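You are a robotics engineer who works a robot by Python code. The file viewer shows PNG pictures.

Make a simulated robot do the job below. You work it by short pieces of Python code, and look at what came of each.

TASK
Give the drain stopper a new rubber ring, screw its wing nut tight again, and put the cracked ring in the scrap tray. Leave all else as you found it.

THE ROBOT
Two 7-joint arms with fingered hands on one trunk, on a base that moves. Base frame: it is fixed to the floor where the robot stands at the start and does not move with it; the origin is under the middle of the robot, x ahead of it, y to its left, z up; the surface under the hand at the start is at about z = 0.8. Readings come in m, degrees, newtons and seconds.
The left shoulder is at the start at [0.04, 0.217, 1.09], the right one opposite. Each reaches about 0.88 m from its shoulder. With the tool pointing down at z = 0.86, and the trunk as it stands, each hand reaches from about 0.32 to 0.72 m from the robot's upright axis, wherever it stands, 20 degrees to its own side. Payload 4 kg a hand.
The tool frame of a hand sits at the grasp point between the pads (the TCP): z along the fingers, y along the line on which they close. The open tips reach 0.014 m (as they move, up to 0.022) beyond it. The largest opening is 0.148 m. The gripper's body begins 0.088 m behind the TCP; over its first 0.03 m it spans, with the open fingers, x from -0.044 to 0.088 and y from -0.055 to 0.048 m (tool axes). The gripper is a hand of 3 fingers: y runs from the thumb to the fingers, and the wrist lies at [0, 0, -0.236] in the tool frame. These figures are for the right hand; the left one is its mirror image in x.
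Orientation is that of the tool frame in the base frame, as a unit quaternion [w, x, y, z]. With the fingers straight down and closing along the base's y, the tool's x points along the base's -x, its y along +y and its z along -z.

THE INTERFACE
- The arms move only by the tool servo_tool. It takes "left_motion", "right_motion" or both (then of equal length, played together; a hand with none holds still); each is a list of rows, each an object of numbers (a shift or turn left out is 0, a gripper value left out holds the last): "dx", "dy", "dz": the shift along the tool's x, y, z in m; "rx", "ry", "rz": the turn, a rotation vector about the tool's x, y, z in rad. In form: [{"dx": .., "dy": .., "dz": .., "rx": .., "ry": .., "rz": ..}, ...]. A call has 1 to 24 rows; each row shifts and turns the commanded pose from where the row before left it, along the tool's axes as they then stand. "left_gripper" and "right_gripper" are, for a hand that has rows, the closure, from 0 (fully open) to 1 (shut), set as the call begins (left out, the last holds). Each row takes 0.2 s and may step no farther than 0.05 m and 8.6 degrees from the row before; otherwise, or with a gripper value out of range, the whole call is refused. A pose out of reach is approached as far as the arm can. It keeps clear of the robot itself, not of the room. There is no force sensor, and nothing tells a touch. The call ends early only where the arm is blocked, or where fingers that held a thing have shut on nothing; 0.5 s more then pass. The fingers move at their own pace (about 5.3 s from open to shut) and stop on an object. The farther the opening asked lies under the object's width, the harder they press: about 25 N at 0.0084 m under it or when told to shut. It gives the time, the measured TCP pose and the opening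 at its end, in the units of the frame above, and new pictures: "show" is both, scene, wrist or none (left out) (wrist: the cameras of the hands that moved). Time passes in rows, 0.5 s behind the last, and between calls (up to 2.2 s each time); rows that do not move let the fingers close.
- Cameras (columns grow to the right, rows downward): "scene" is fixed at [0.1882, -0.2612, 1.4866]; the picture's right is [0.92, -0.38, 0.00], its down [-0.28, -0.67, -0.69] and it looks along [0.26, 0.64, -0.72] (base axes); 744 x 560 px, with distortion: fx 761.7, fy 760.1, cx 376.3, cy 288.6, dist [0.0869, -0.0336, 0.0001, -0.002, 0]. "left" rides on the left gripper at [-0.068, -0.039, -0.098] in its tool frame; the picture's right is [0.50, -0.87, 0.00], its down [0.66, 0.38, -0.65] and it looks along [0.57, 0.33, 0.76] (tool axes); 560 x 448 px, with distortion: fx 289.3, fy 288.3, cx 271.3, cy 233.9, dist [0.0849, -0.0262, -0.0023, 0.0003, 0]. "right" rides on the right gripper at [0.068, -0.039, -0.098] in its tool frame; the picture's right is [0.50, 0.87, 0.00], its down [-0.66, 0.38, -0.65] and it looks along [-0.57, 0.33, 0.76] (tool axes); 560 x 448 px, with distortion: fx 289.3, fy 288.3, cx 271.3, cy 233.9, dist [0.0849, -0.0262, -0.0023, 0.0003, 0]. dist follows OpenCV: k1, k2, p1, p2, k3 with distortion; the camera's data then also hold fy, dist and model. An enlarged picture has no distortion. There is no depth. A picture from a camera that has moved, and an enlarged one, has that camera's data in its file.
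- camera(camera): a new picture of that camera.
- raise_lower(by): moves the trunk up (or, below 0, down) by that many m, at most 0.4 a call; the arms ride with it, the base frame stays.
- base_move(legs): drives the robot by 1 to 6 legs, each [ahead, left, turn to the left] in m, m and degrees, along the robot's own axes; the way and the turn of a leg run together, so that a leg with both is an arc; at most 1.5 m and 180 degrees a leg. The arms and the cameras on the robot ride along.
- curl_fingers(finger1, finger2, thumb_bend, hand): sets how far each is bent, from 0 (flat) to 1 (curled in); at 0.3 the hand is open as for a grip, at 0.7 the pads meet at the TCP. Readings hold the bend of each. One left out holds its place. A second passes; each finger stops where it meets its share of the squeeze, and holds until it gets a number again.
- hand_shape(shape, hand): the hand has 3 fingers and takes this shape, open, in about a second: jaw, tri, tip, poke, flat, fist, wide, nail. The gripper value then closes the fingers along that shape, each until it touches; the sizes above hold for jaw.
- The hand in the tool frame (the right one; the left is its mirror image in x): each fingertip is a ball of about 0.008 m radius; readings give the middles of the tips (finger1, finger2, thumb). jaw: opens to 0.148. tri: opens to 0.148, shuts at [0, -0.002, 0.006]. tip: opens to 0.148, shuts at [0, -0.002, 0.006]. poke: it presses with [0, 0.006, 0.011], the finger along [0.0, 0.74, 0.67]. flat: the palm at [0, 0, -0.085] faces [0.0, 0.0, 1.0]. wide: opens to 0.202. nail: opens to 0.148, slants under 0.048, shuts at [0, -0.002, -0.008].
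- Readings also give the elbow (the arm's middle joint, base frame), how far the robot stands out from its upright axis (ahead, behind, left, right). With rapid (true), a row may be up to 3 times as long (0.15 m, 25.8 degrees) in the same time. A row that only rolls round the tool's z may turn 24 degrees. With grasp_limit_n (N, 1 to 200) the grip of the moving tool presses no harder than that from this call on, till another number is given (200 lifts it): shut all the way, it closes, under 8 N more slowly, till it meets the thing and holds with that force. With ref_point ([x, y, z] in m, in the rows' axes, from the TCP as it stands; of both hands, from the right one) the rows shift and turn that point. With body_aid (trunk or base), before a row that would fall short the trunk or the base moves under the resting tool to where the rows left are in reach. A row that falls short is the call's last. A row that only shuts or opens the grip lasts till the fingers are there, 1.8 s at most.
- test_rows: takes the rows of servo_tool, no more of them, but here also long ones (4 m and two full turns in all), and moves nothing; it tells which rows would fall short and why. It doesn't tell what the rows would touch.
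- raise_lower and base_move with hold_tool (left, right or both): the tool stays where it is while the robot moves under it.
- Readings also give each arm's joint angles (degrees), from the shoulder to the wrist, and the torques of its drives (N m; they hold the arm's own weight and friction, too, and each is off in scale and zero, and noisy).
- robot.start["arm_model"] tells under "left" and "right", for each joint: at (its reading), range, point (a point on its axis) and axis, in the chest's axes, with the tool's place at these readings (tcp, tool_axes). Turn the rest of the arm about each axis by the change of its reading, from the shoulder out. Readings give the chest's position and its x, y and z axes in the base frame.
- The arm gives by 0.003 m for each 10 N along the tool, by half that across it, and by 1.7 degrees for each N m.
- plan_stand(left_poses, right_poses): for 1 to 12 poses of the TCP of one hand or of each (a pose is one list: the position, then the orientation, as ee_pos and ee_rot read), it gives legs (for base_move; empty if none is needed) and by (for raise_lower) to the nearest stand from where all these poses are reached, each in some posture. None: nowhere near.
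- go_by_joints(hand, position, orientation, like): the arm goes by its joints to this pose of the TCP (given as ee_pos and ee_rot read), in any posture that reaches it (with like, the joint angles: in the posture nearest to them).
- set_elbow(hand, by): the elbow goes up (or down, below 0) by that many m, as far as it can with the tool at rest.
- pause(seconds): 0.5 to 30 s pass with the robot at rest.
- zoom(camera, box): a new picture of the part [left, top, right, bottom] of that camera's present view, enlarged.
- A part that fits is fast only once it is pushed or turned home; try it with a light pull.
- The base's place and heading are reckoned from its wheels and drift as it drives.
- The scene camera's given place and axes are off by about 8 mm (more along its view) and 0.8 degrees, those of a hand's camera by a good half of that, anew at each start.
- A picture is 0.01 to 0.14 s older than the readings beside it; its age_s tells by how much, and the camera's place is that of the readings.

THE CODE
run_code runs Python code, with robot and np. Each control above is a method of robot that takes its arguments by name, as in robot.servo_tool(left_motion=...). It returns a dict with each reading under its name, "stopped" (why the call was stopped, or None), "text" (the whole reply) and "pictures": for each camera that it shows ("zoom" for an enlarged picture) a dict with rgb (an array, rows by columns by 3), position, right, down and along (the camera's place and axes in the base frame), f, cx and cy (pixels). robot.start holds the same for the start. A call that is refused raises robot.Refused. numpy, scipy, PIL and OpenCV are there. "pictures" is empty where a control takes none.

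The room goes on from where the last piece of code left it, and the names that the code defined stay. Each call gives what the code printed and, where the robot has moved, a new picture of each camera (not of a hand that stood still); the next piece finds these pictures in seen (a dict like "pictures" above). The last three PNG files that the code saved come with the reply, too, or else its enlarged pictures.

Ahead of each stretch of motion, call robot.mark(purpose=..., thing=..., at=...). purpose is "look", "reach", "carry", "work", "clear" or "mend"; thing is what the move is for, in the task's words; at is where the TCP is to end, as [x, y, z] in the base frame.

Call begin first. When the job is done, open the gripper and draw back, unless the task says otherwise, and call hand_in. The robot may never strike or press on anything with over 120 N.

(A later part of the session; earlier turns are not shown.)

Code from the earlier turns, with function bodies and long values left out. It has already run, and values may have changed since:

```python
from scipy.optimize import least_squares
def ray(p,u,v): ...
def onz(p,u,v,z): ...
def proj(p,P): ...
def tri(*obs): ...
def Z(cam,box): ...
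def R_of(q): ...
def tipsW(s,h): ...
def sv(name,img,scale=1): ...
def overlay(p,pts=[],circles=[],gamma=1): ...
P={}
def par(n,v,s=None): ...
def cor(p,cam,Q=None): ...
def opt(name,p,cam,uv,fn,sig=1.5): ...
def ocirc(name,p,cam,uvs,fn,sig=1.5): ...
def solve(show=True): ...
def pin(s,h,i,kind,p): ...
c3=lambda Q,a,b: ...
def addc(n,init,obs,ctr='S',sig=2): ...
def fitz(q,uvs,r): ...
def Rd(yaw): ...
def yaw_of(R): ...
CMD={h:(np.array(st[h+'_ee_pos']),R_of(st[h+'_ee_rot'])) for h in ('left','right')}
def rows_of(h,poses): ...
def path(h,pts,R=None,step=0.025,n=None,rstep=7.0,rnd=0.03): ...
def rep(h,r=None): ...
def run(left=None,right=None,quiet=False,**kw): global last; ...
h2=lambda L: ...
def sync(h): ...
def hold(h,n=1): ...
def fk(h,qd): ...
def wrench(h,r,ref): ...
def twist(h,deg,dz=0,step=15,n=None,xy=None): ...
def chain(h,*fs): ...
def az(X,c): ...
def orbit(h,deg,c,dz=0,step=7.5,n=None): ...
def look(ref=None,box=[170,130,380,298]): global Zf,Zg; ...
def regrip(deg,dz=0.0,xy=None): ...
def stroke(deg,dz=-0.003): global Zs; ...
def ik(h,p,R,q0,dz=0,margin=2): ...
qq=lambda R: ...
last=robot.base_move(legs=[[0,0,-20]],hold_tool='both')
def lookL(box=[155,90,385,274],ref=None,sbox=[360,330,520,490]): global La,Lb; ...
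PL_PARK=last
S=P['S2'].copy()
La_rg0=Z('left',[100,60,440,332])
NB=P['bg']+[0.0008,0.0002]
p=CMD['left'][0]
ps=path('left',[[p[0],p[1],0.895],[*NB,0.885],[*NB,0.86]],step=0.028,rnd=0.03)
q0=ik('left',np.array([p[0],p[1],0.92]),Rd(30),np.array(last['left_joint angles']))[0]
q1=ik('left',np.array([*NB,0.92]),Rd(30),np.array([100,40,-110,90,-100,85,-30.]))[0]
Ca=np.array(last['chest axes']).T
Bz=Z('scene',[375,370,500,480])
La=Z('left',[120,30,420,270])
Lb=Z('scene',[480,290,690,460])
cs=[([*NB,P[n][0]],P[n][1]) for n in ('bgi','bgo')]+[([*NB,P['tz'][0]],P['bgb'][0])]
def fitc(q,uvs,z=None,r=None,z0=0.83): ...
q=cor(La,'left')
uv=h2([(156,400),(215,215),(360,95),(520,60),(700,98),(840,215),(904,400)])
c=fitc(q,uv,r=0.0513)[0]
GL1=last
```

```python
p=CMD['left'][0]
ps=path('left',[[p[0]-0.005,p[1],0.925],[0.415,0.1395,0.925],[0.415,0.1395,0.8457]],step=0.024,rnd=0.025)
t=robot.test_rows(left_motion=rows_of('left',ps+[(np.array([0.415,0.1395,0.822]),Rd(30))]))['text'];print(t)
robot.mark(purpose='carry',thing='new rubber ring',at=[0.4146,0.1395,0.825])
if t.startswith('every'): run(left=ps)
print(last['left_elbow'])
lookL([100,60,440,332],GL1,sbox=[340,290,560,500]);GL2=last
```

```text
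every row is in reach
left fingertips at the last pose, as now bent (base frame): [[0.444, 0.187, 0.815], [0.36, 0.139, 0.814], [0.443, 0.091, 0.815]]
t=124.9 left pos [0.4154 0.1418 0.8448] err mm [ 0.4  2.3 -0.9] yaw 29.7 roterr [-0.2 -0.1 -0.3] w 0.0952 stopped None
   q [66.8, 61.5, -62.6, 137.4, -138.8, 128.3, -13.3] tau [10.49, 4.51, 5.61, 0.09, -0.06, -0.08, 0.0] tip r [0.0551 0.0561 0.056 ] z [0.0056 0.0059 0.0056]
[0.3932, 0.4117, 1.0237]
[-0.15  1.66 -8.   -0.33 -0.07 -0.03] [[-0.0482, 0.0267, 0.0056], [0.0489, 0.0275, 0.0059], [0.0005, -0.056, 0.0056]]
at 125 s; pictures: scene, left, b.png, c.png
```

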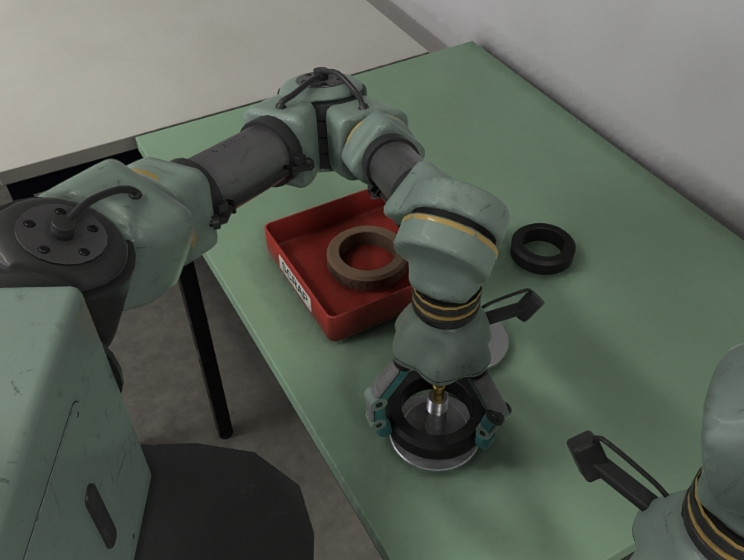

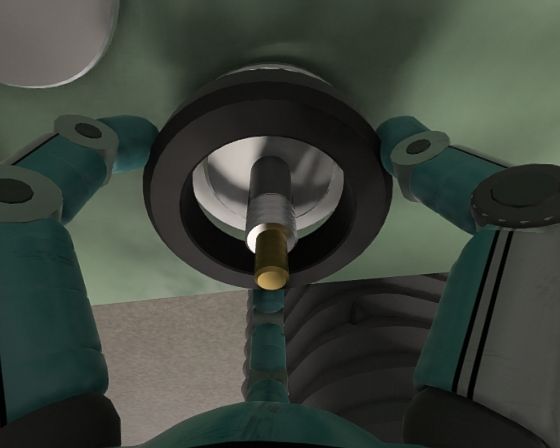

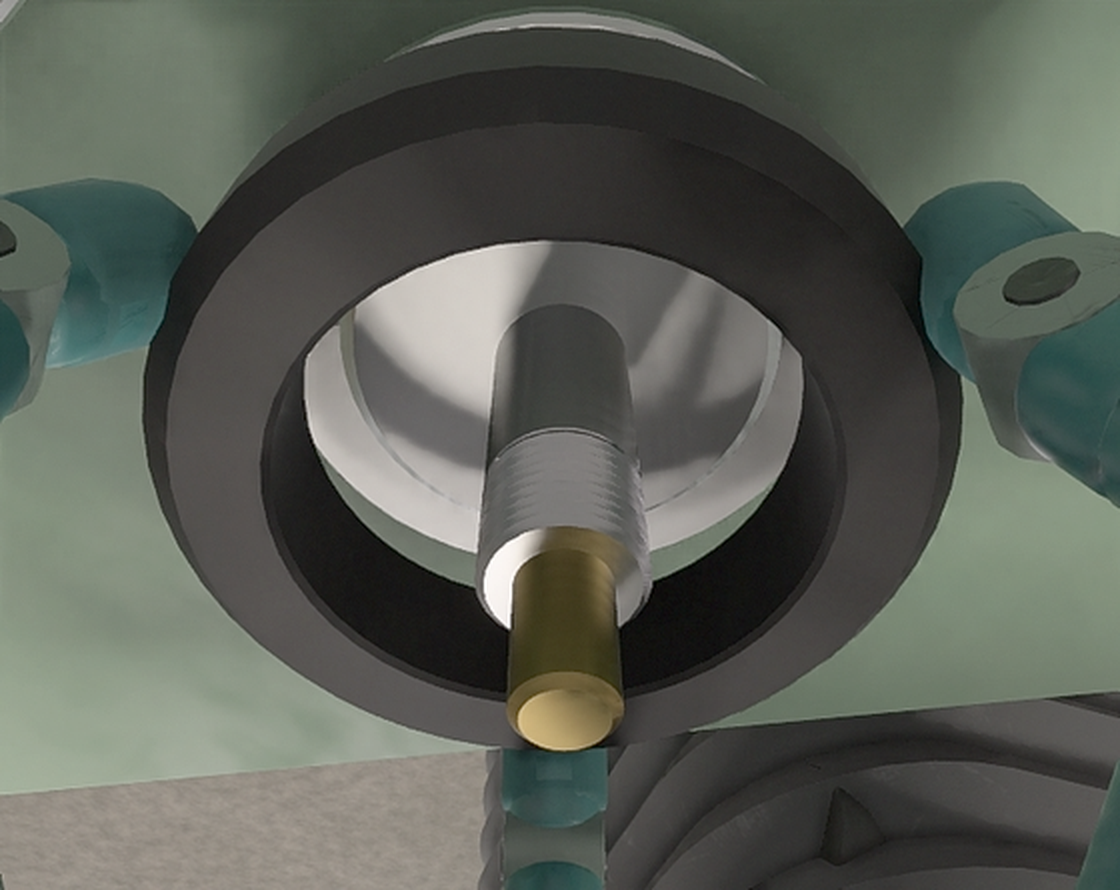

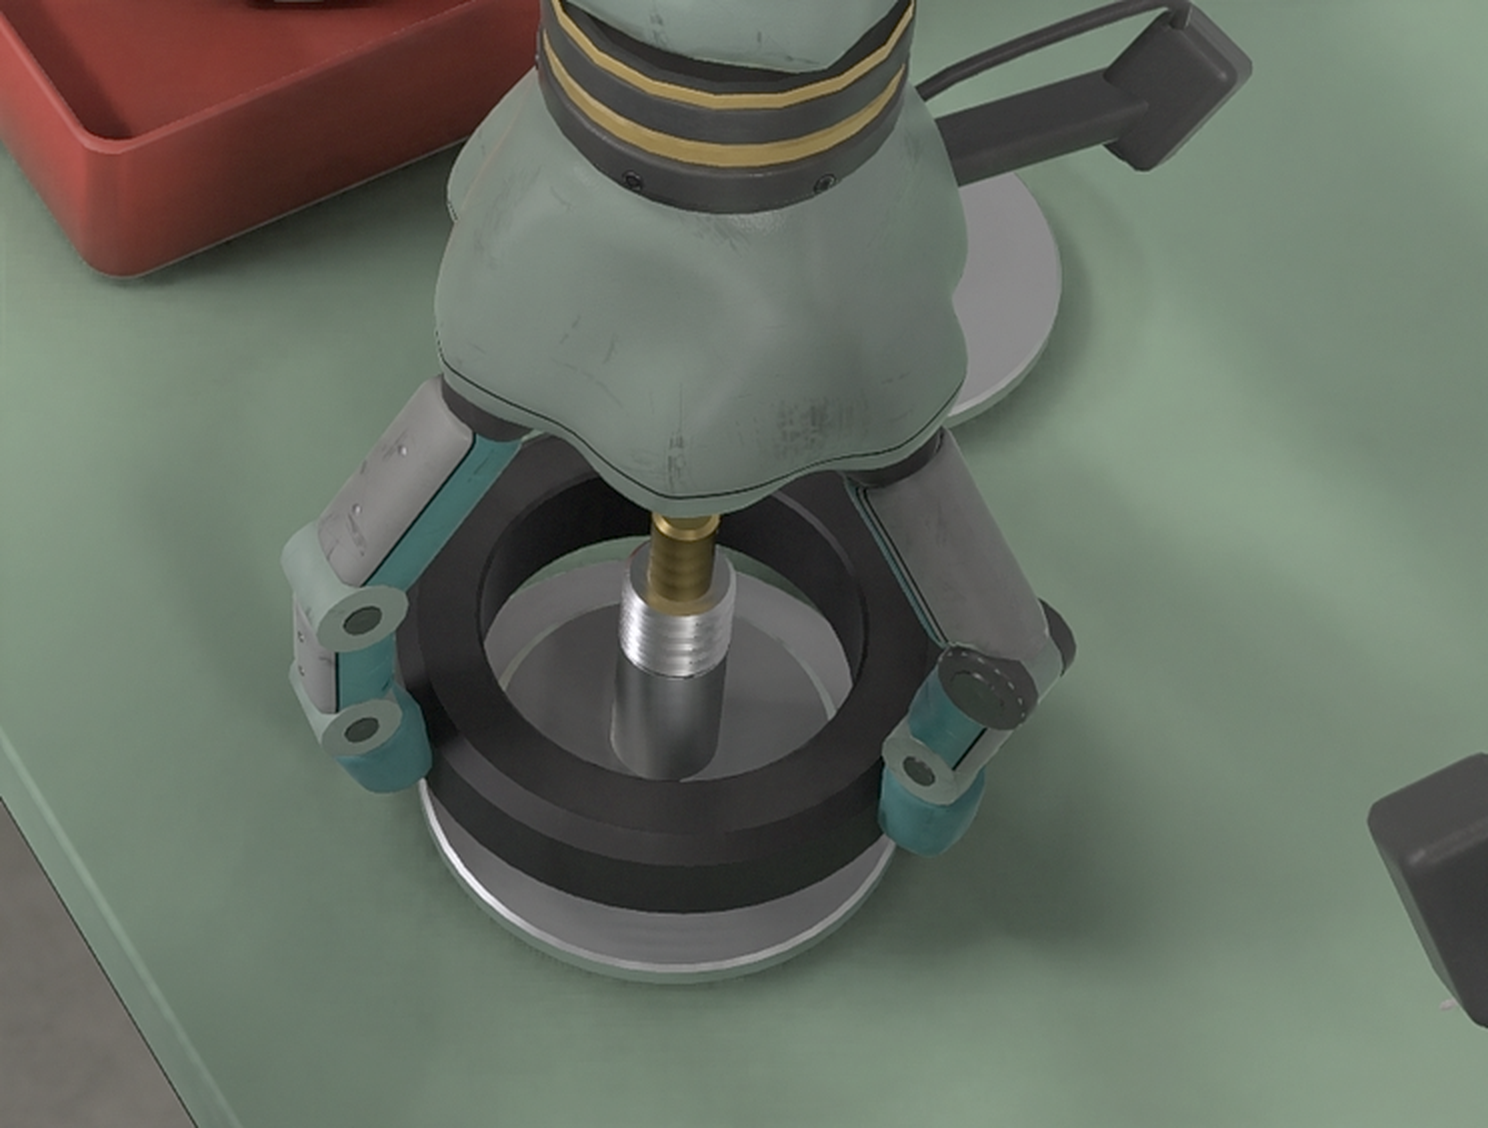

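```python
xy=CMD['left'][0][:2]+[0.0009,-0.0011]
run(left=chain('left',lambda:twist('left',0,-0.011,n=2,xy=xy),lambda:twist('left',0,-0.0135,n=4)))
lookL([100,60,440,332],GL2,sbox=[340,290,560,500])
```

```text
t=126.8 left pos [0.4156 0.1396 0.8242] err mm [-0.3  1.2  3. ] yaw 29.7 roterr [-0.2 -0.2 -0.3] w 0.095 stopped None
   q [63.7, 61.3, -63.8, 136.7, -141.0, 125.3, -12.5] tau [7.82, 3.85, 2.94, -0.56, -0.08, -0.09, -0.05] tip r [0.0551 0.0561 0.056 ] z [0.0056 0.0059 0.0056]
[  0.79  -0.2  -10.45   0.08   0.14  -0.05] [[-0.0482, 0.0267, 0.0056], [0.0489, 0.0275, 0.0059], [0.0005, -0.056, 0.0056]]
at 127 s; pictures: scene, left, b.png, c.png
```

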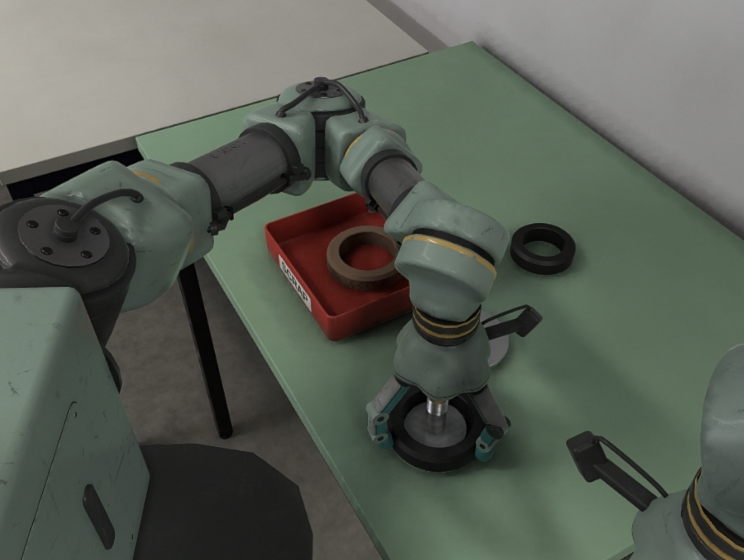

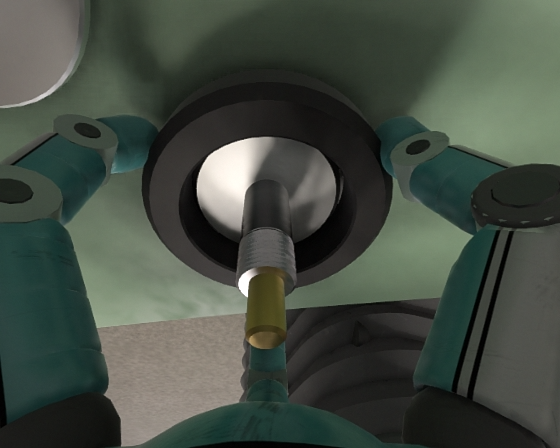

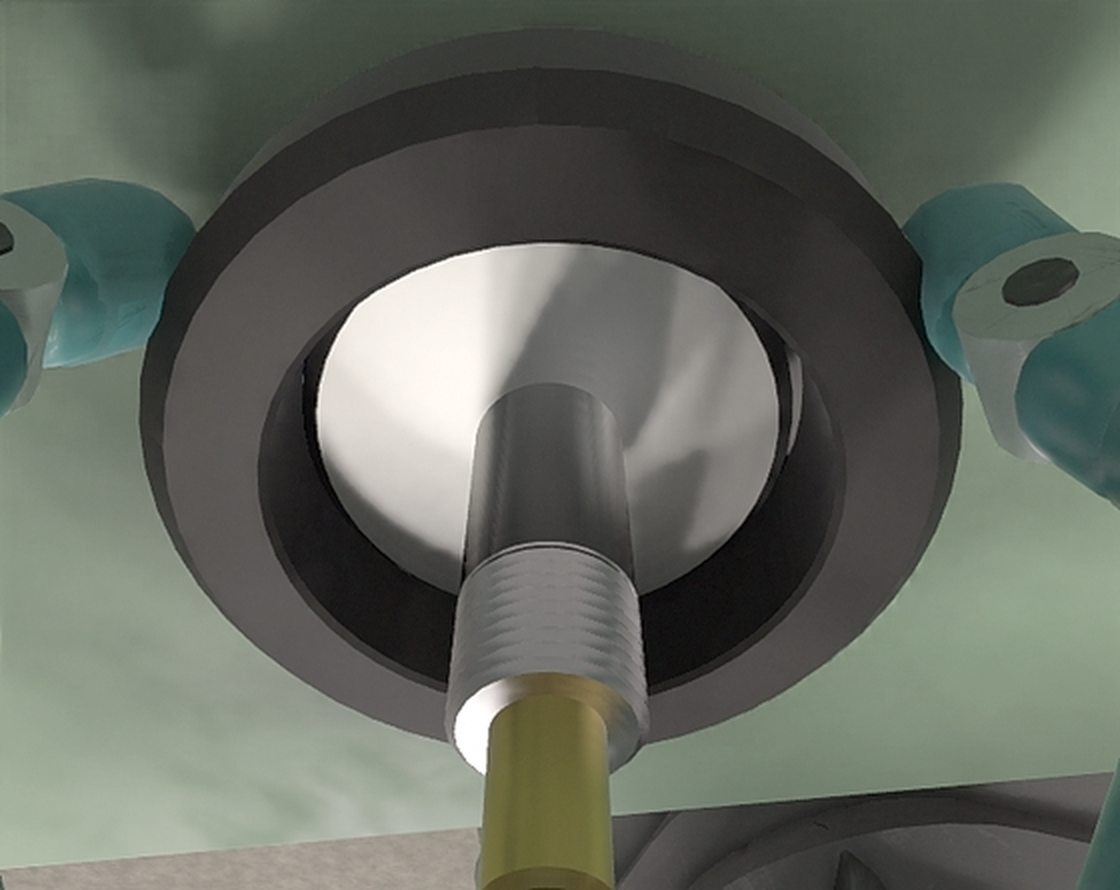

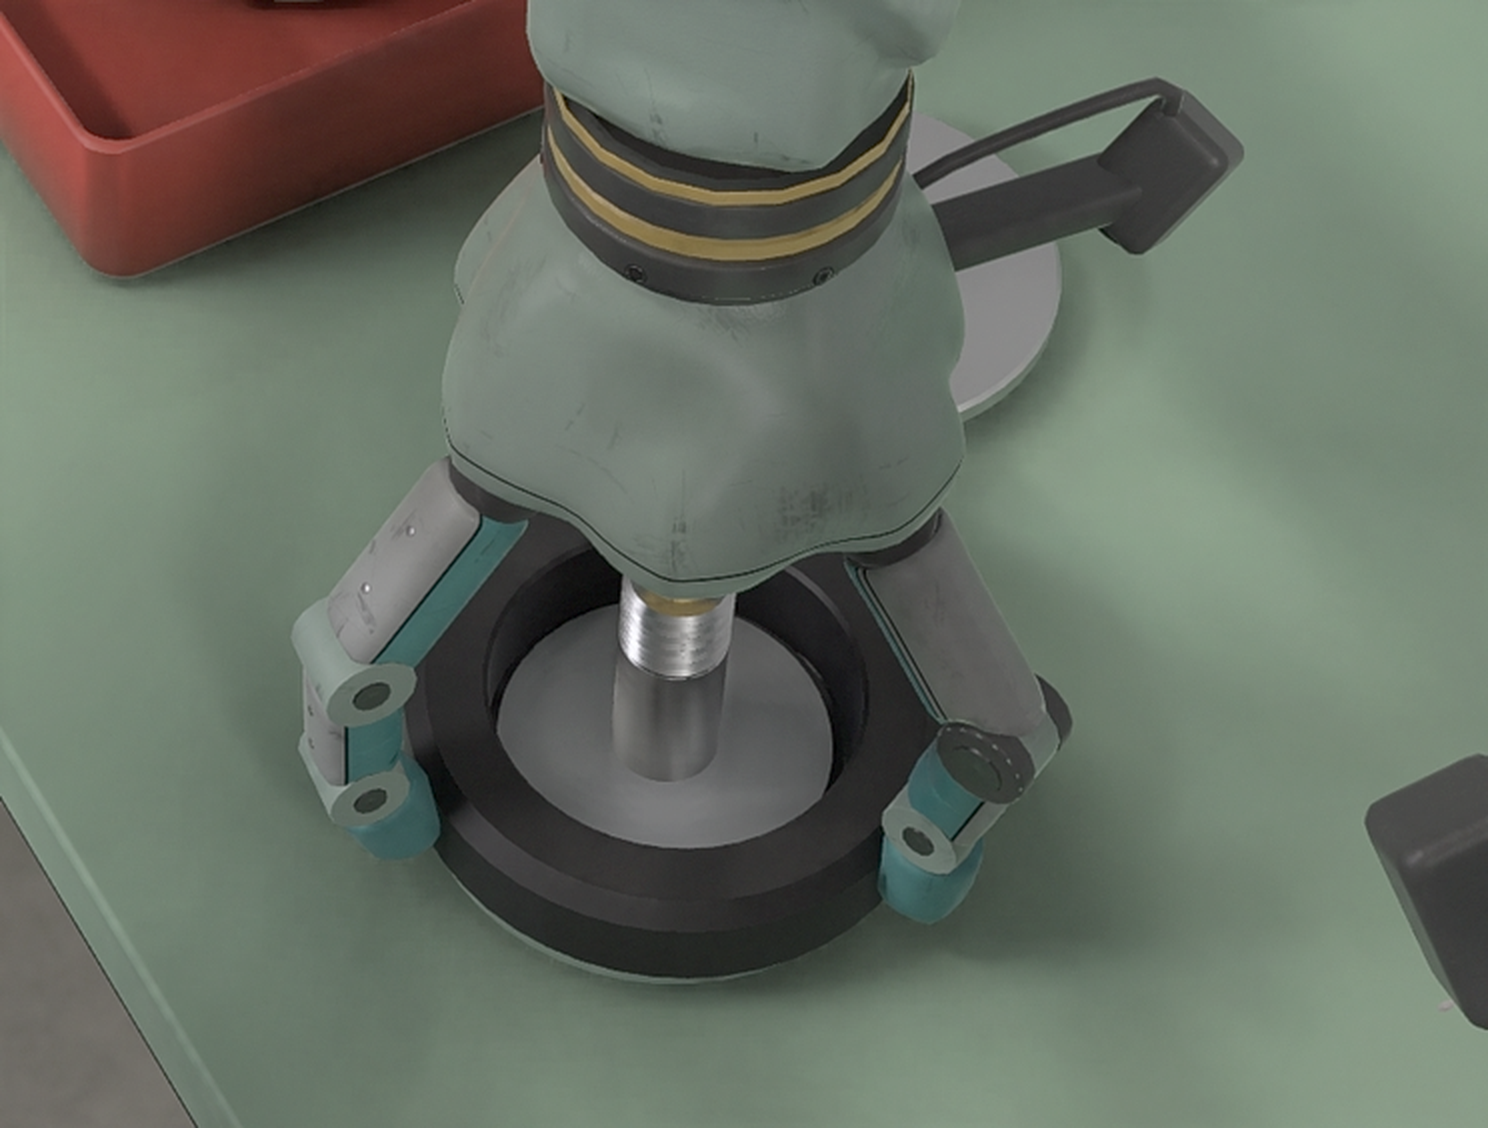

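```python
run(left=twist('left',0,0.0045,n=2,xy=CMD['left'][0][:2]+[-0.0006,0.0006]))
robot.mark(purpose='clear',thing='new rubber ring',at=[0.415,0.14,0.825])
run(left=hold('left',3),left_gripper=0.2)
La=Z('left',[100,60,440,332]);sv('a.png',overlay(La,gamma=.7),2)
PK=np.array(PL_PARK['left_ee_pos'][:2]);sync('left');p=CMD['left'][0]
robot.mark(purpose='reach',thing='top plate of the drain stopper',at=[float(PK[0]),float(PK[1]),0.827])
run(left=twist('left',0,0.03,n=2),quiet=True)
run(left=path('left',[[p[0],p[1],0.915],[*PK,0.915],[*PK,0.85]],step=0.022,rnd=0.02),left_gripper=0.6)
lookL([145,60,395,260],sbox=[360,270,600,490])
```

```text
t=127.9 left pos [0.4153 0.1397 0.8246] err mm [ 0.   0.7 -1.1] yaw 29.7 roterr [-0.2 -0.2 -0.3] w 0.0955 stopped None
   q [63.9, 61.3, -63.8, 136.9, -140.9, 125.5, -12.3] tau [8.81, 4.82, 4.8, 0.61, 0.33, 0.24, 0.01] tip r [0.0551 0.0561 0.056 ] z [0.0056 0.0059 0.0056]
t=130.2 left pos [0.4151 0.1401 0.8241] err mm [-0.2  1.1 -1.6] yaw 29.5 roterr [-0.1 -0.  -0.5] w 0.1154 stopped None
   q [63.8, 61.3, -63.9, 136.9, -140.9, 125.4, -12.4] tau [10.54, 4.36, 5.66, 0.02, -0.12, 0.03, -0.01] tip r [0.0662 0.0671 0.0666] z [0.0062 0.0061 0.0061]
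t=134.4 left pos [0.5032 0.2361 0.8517] err mm [ 1.1 -1.5  1.7] yaw 29.5 roterr [-0.2 -0.1 -0.5] w 0.0601 stopped None
   q [70.9, 74.1, -67.0, 118.3, -132.8, 118.5, -37.4] tau [9.33, 4.99, 6.84, 0.06, -0.04, -0.05, -0.03] tip r [0.0381 0.0377 0.0385] z [0.0059 0.0051 0.0056]
[-1.19 -0.91  1.76  0.03 -0.33 -0.04] [[-0.0327, 0.0195, 0.0059], [0.0325, 0.0191, 0.0051], [0.0002, -0.0385, 0.0056]]
at 134 s; pictures: scene, left, a.png, b.png, c.png
```

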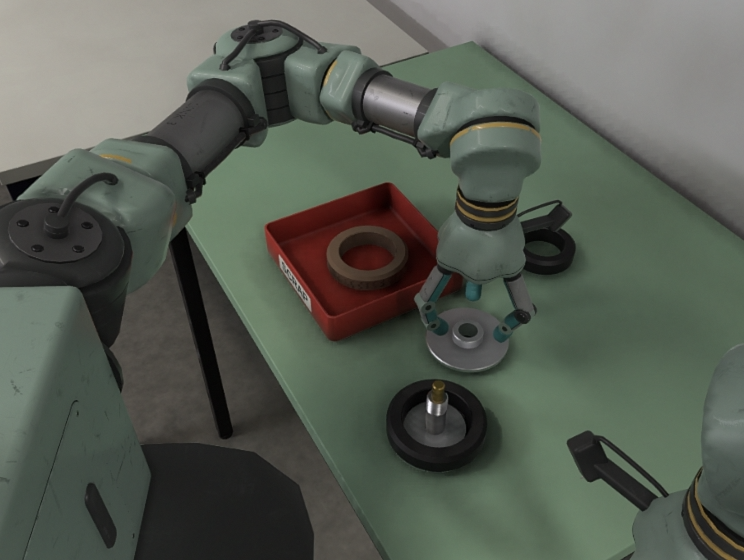

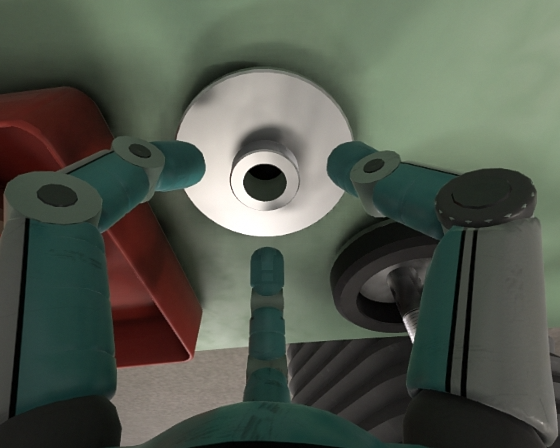

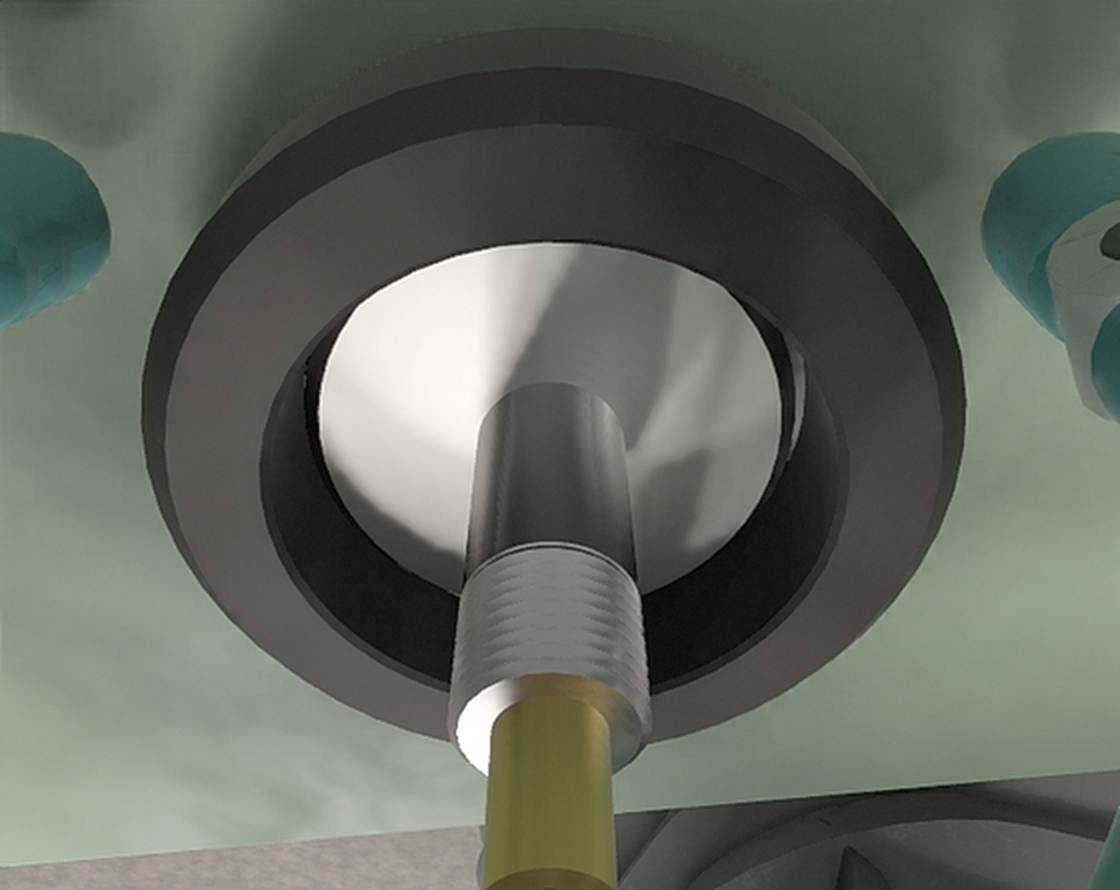

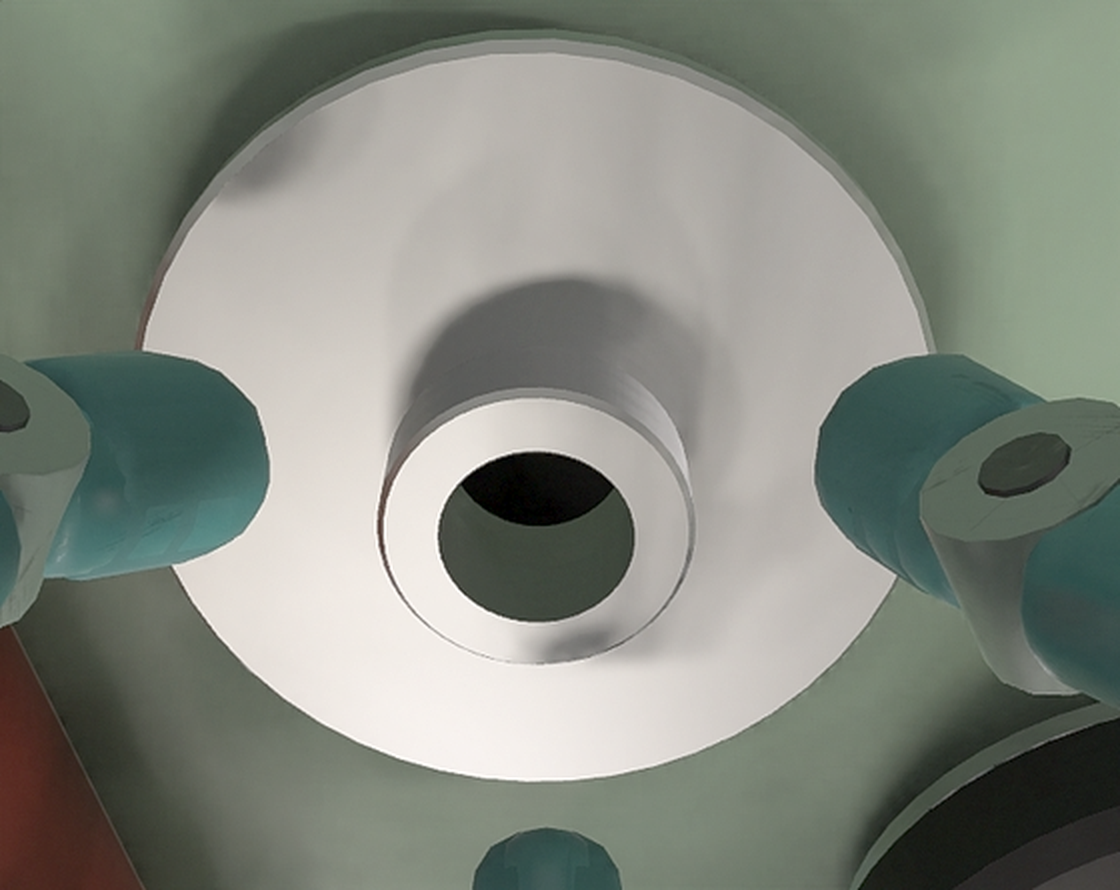

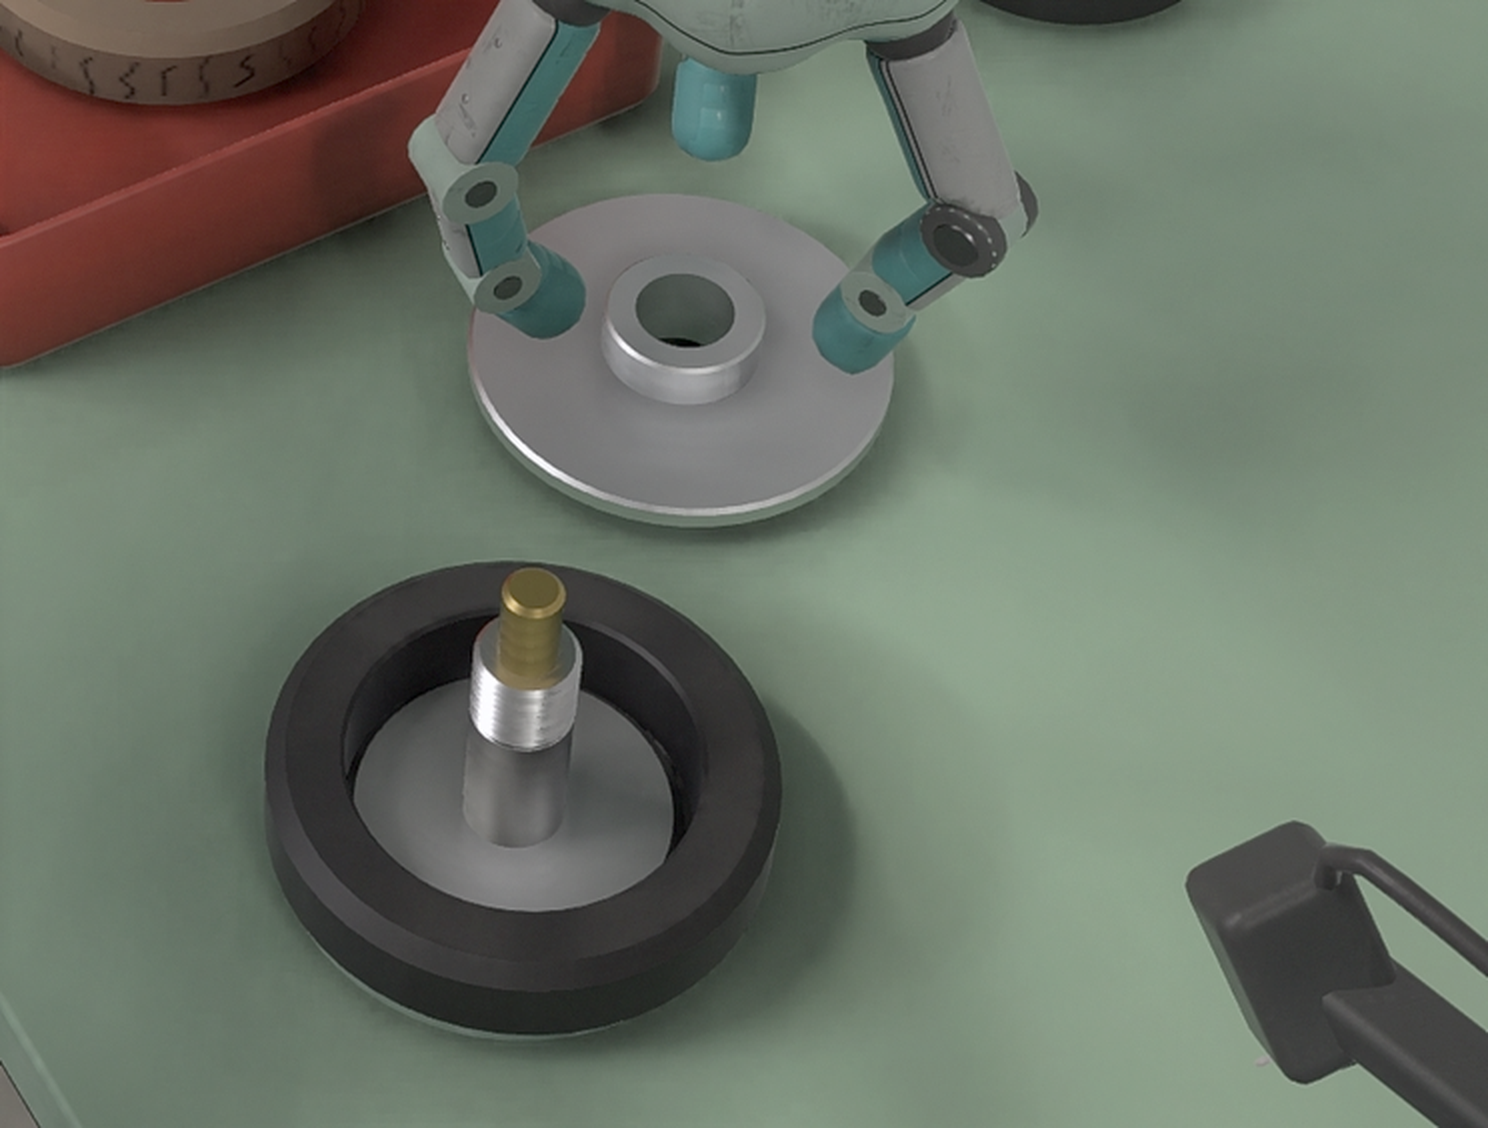

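```python
c=fitc(cor(La,'left'),h2([(439,537),(537,451),(635,537),(537,622)]),z=0.825);print(c)
sync('left')
run(left=path('left',[[c[0][0]-0.0003,c[0][1],0.8262]],n=3))
run(left=hold('left'),left_gripper=1.0);print(last['left_fingertips'])
PL2=last;La=Z('left',[155,90,385,274]);sv('a.png',overlay(La,gamma=.7),2)
if 0.028<last['left_grip_width']<0.035:
    p=CMD['left'][0];T2=[0.4145,0.1372]
    ps=chain('left',lambda:path('left',[[p[0],p[1],0.93],[*T2,0.93],[*T2,0.917]],step=0.022,rnd=0.03))
    robot.mark(purpose='carry',thing='top plate of the drain stopper',at=[0.4145,0.1394,0.85])
    run(left=ps)
lookL([155,90,385,274])
```

```text
(array([0.5015, 0.238 , 0.011 ]), 3e-05)
t=135.7 left pos [0.502  0.239  0.8273] err mm [0.8 1.  1.1] yaw 29.5 roterr [-0.  -0.4 -0.5] w 0.0602 stopped None
   q [67.0, 74.5, -67.3, 118.6, -133.1, 113.8, -35.0] tau [7.79, 4.09, 4.3, -0.13, 0.06, 0.06, -0.07] tip r [0.0376 0.0377 0.0385] z [0.0058 0.0051 0.0056]
t=138.6 left pos [0.5007 0.2381 0.8251] err mm [-0.5  0.1 -1.1] yaw 29.7 roterr [-0.1 -0.  -0.3] w 0.0352 stopped None
   q [66.9, 74.4, -67.4, 118.4, -132.8, 113.7, -35.1] tau [8.91, 4.46, 5.98, 0.31, 0.03, 0.01, 0.01] tip r [0.0228 0.0209 0.024 ] z [0.0038 0.0055 0.004 ]
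[[-0.0197, 0.0115, 0.0038], [0.0177, 0.0111, 0.0055], [-0.0003, -0.024, 0.004]]
[-1.38 -1.8  -0.22  0.17 -0.33 -0.01] [[-0.0197, 0.0115, 0.0038], [0.0177, 0.0111, 0.0055], [-0.0003, -0.024, 0.004]]
at 139 s; pictures: scene, left, a.png, b.png, c.png
```

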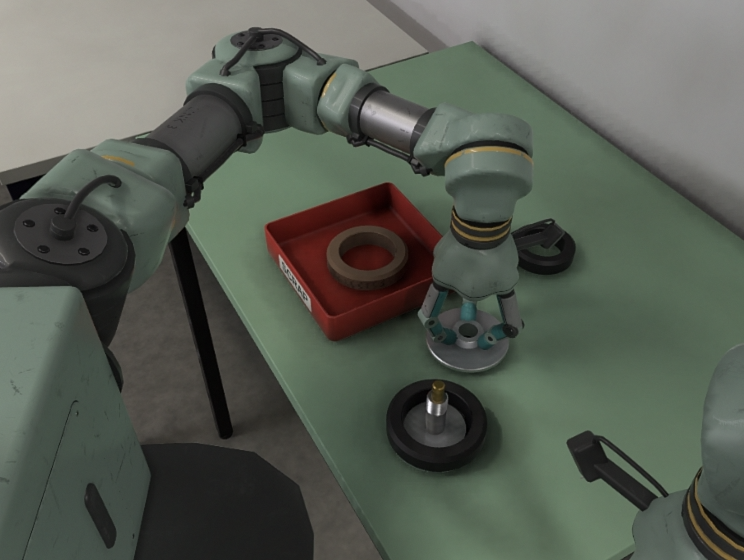

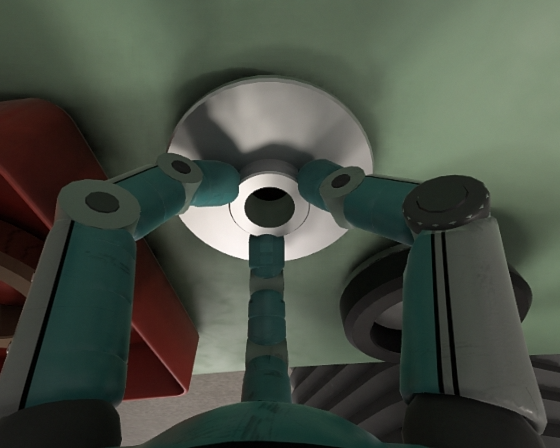

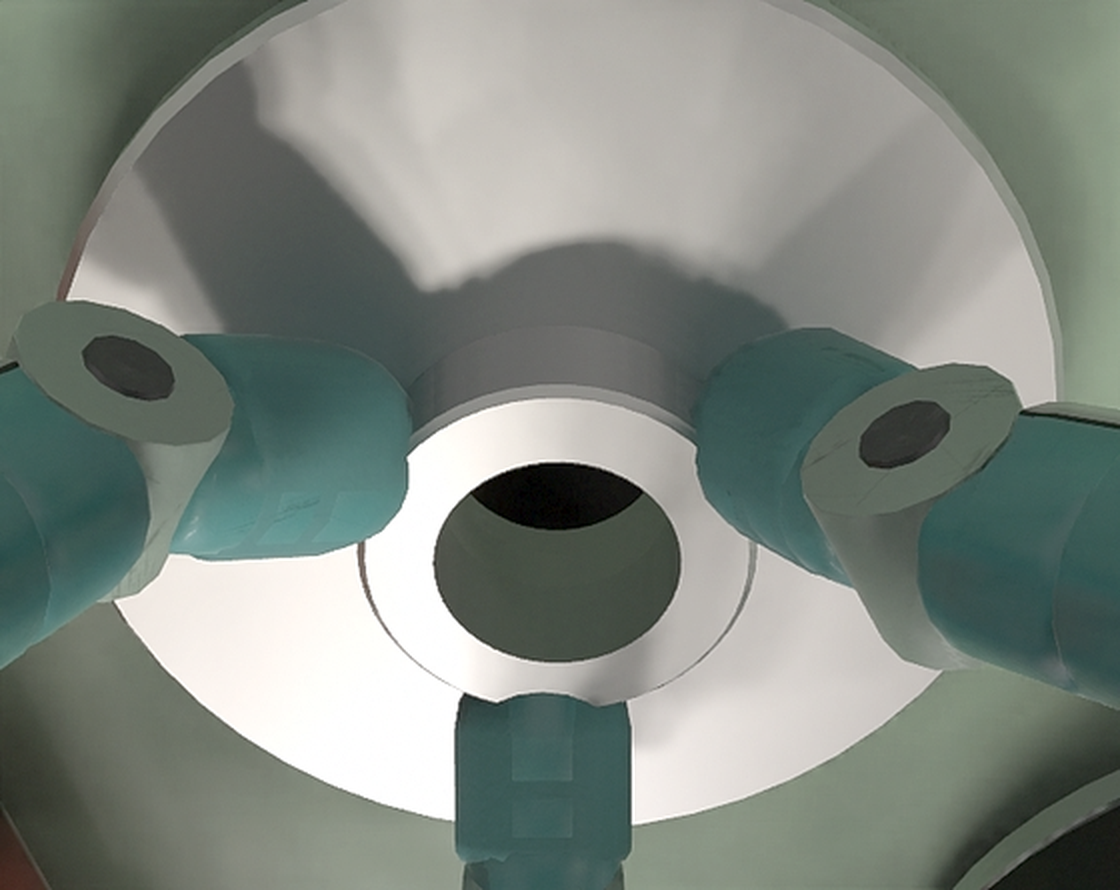

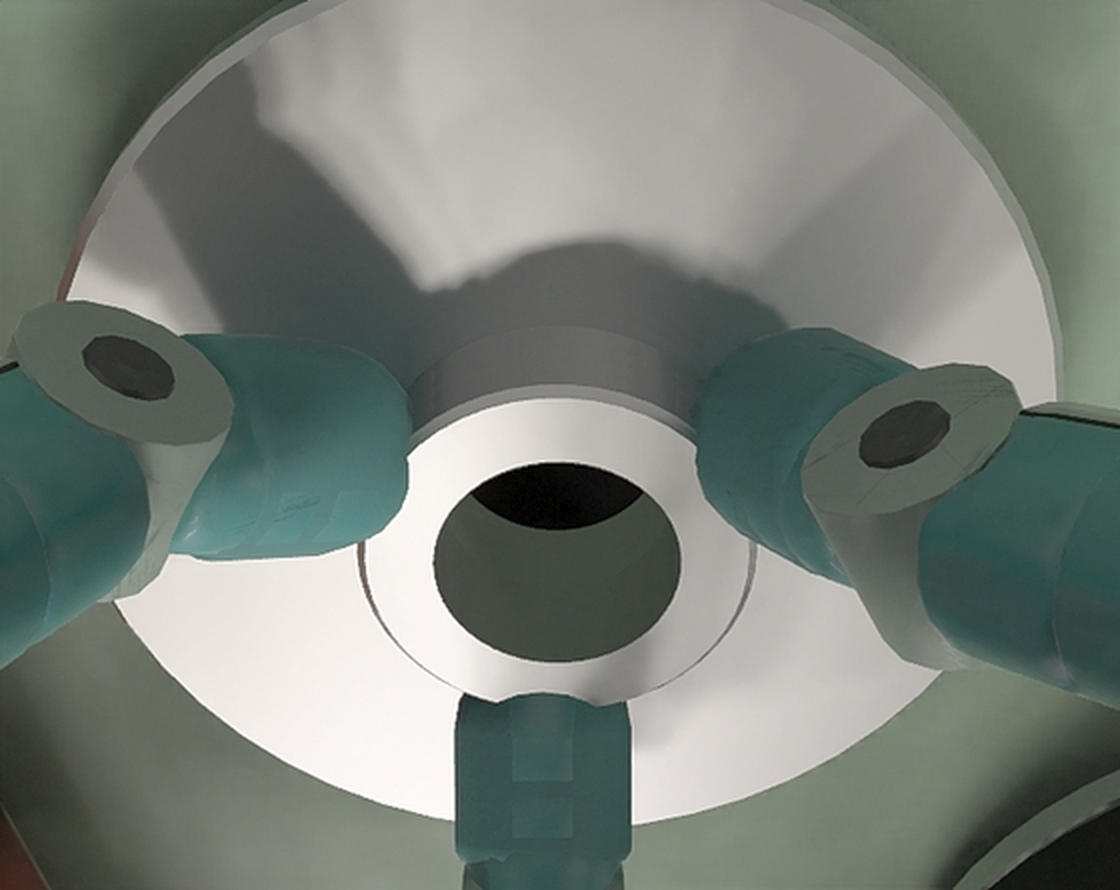

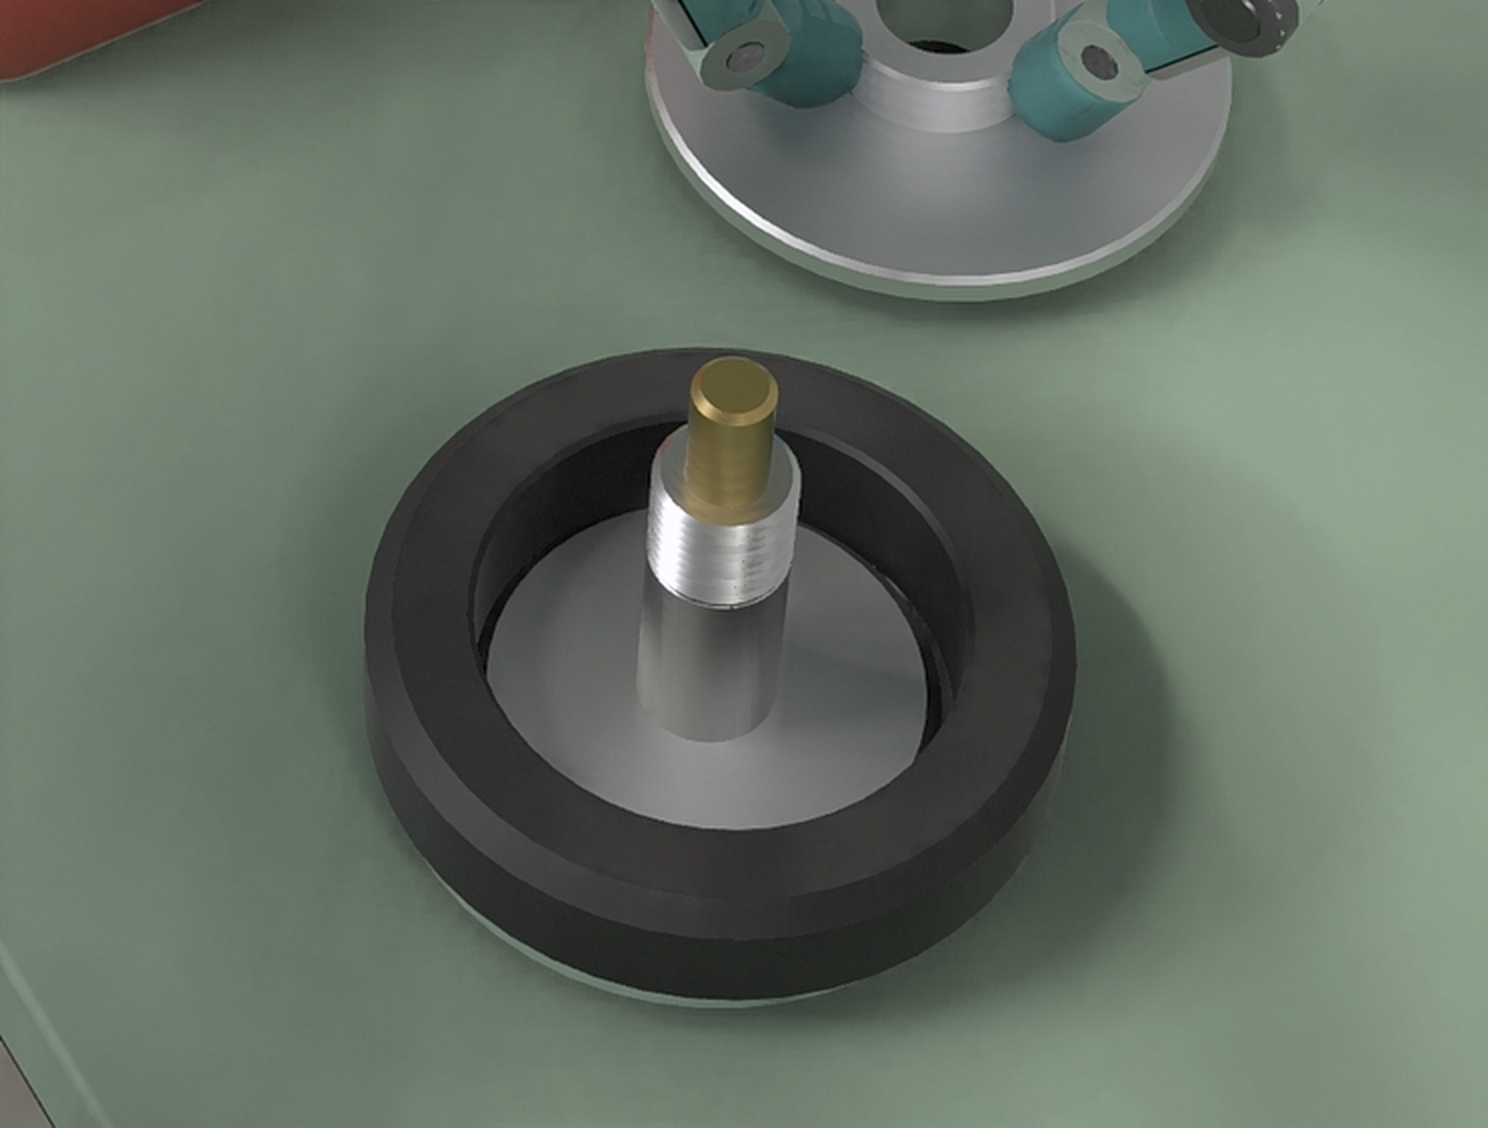

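```python
p=CMD['left'][0];T2=[0.415,0.1385]
ps=chain('left',lambda:path('left',[[p[0],p[1],0.932],[*T2,0.932],[*T2,0.916]],step=0.022,rnd=0.03))
robot.mark(purpose='carry',thing='top plate of the drain stopper',at=[0.4145,0.1394,0.85])
run(left=ps)
d=np.array([0.4142,0.1403])-np.array(last['left_ee_pos'][:2]);print(d)
if last['left_grip_width']>0.028 and np.linalg.norm(d)<0.0035:
    run(left=chain('left',lambda:twist('left',0,-0.005,n=1,xy=CMD['left'][0][:2]+d*0.7),lambda:twist('left',0,-0.0195,n=3)))
lookL([155,90,385,274]);GL3=last
```

```text
t=141.7 left pos [0.4137 0.1398 0.9158] err mm [-1.3  1.3 -0.2] yaw 29.7 roterr [-0.2 -0.2 -0.3] w 0.0352 stopped None
   q [77.9, 60.1, -59.5, 136.2, -132.6, 138.3, -17.0] tau [10.99, 1.9, 5.88, -1.24, -0.07, -0.04, -0.04] tip r [0.0216 0.0209 0.024 ] z [0.0041 0.0051 0.004 ]
[0.0005 0.0005]
t=143.2 left pos [0.4148 0.1401 0.8903] err mm [-0.5  1.3 -1.2] yaw 29.7 roterr [-0.2 -0.1 -0.3] w 0.0351 stopped None
   q [73.8, 60.6, -60.4, 136.9, -134.7, 134.8, -15.5] tau [10.71, 3.05, 5.56, -0.84, -0.05, -0.02, -0.04] tip r [0.0216 0.0209 0.024 ] z [0.0041 0.0051 0.004 ]
[ 0.46 -2.46  0.9   0.23  0.13 -0.03] [[-0.0189, 0.0105, 0.0041], [0.0181, 0.0105, 0.0051], [-0.0003, -0.024, 0.004]]
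at 143 s; pictures: scene, left, b.png, c.png
```

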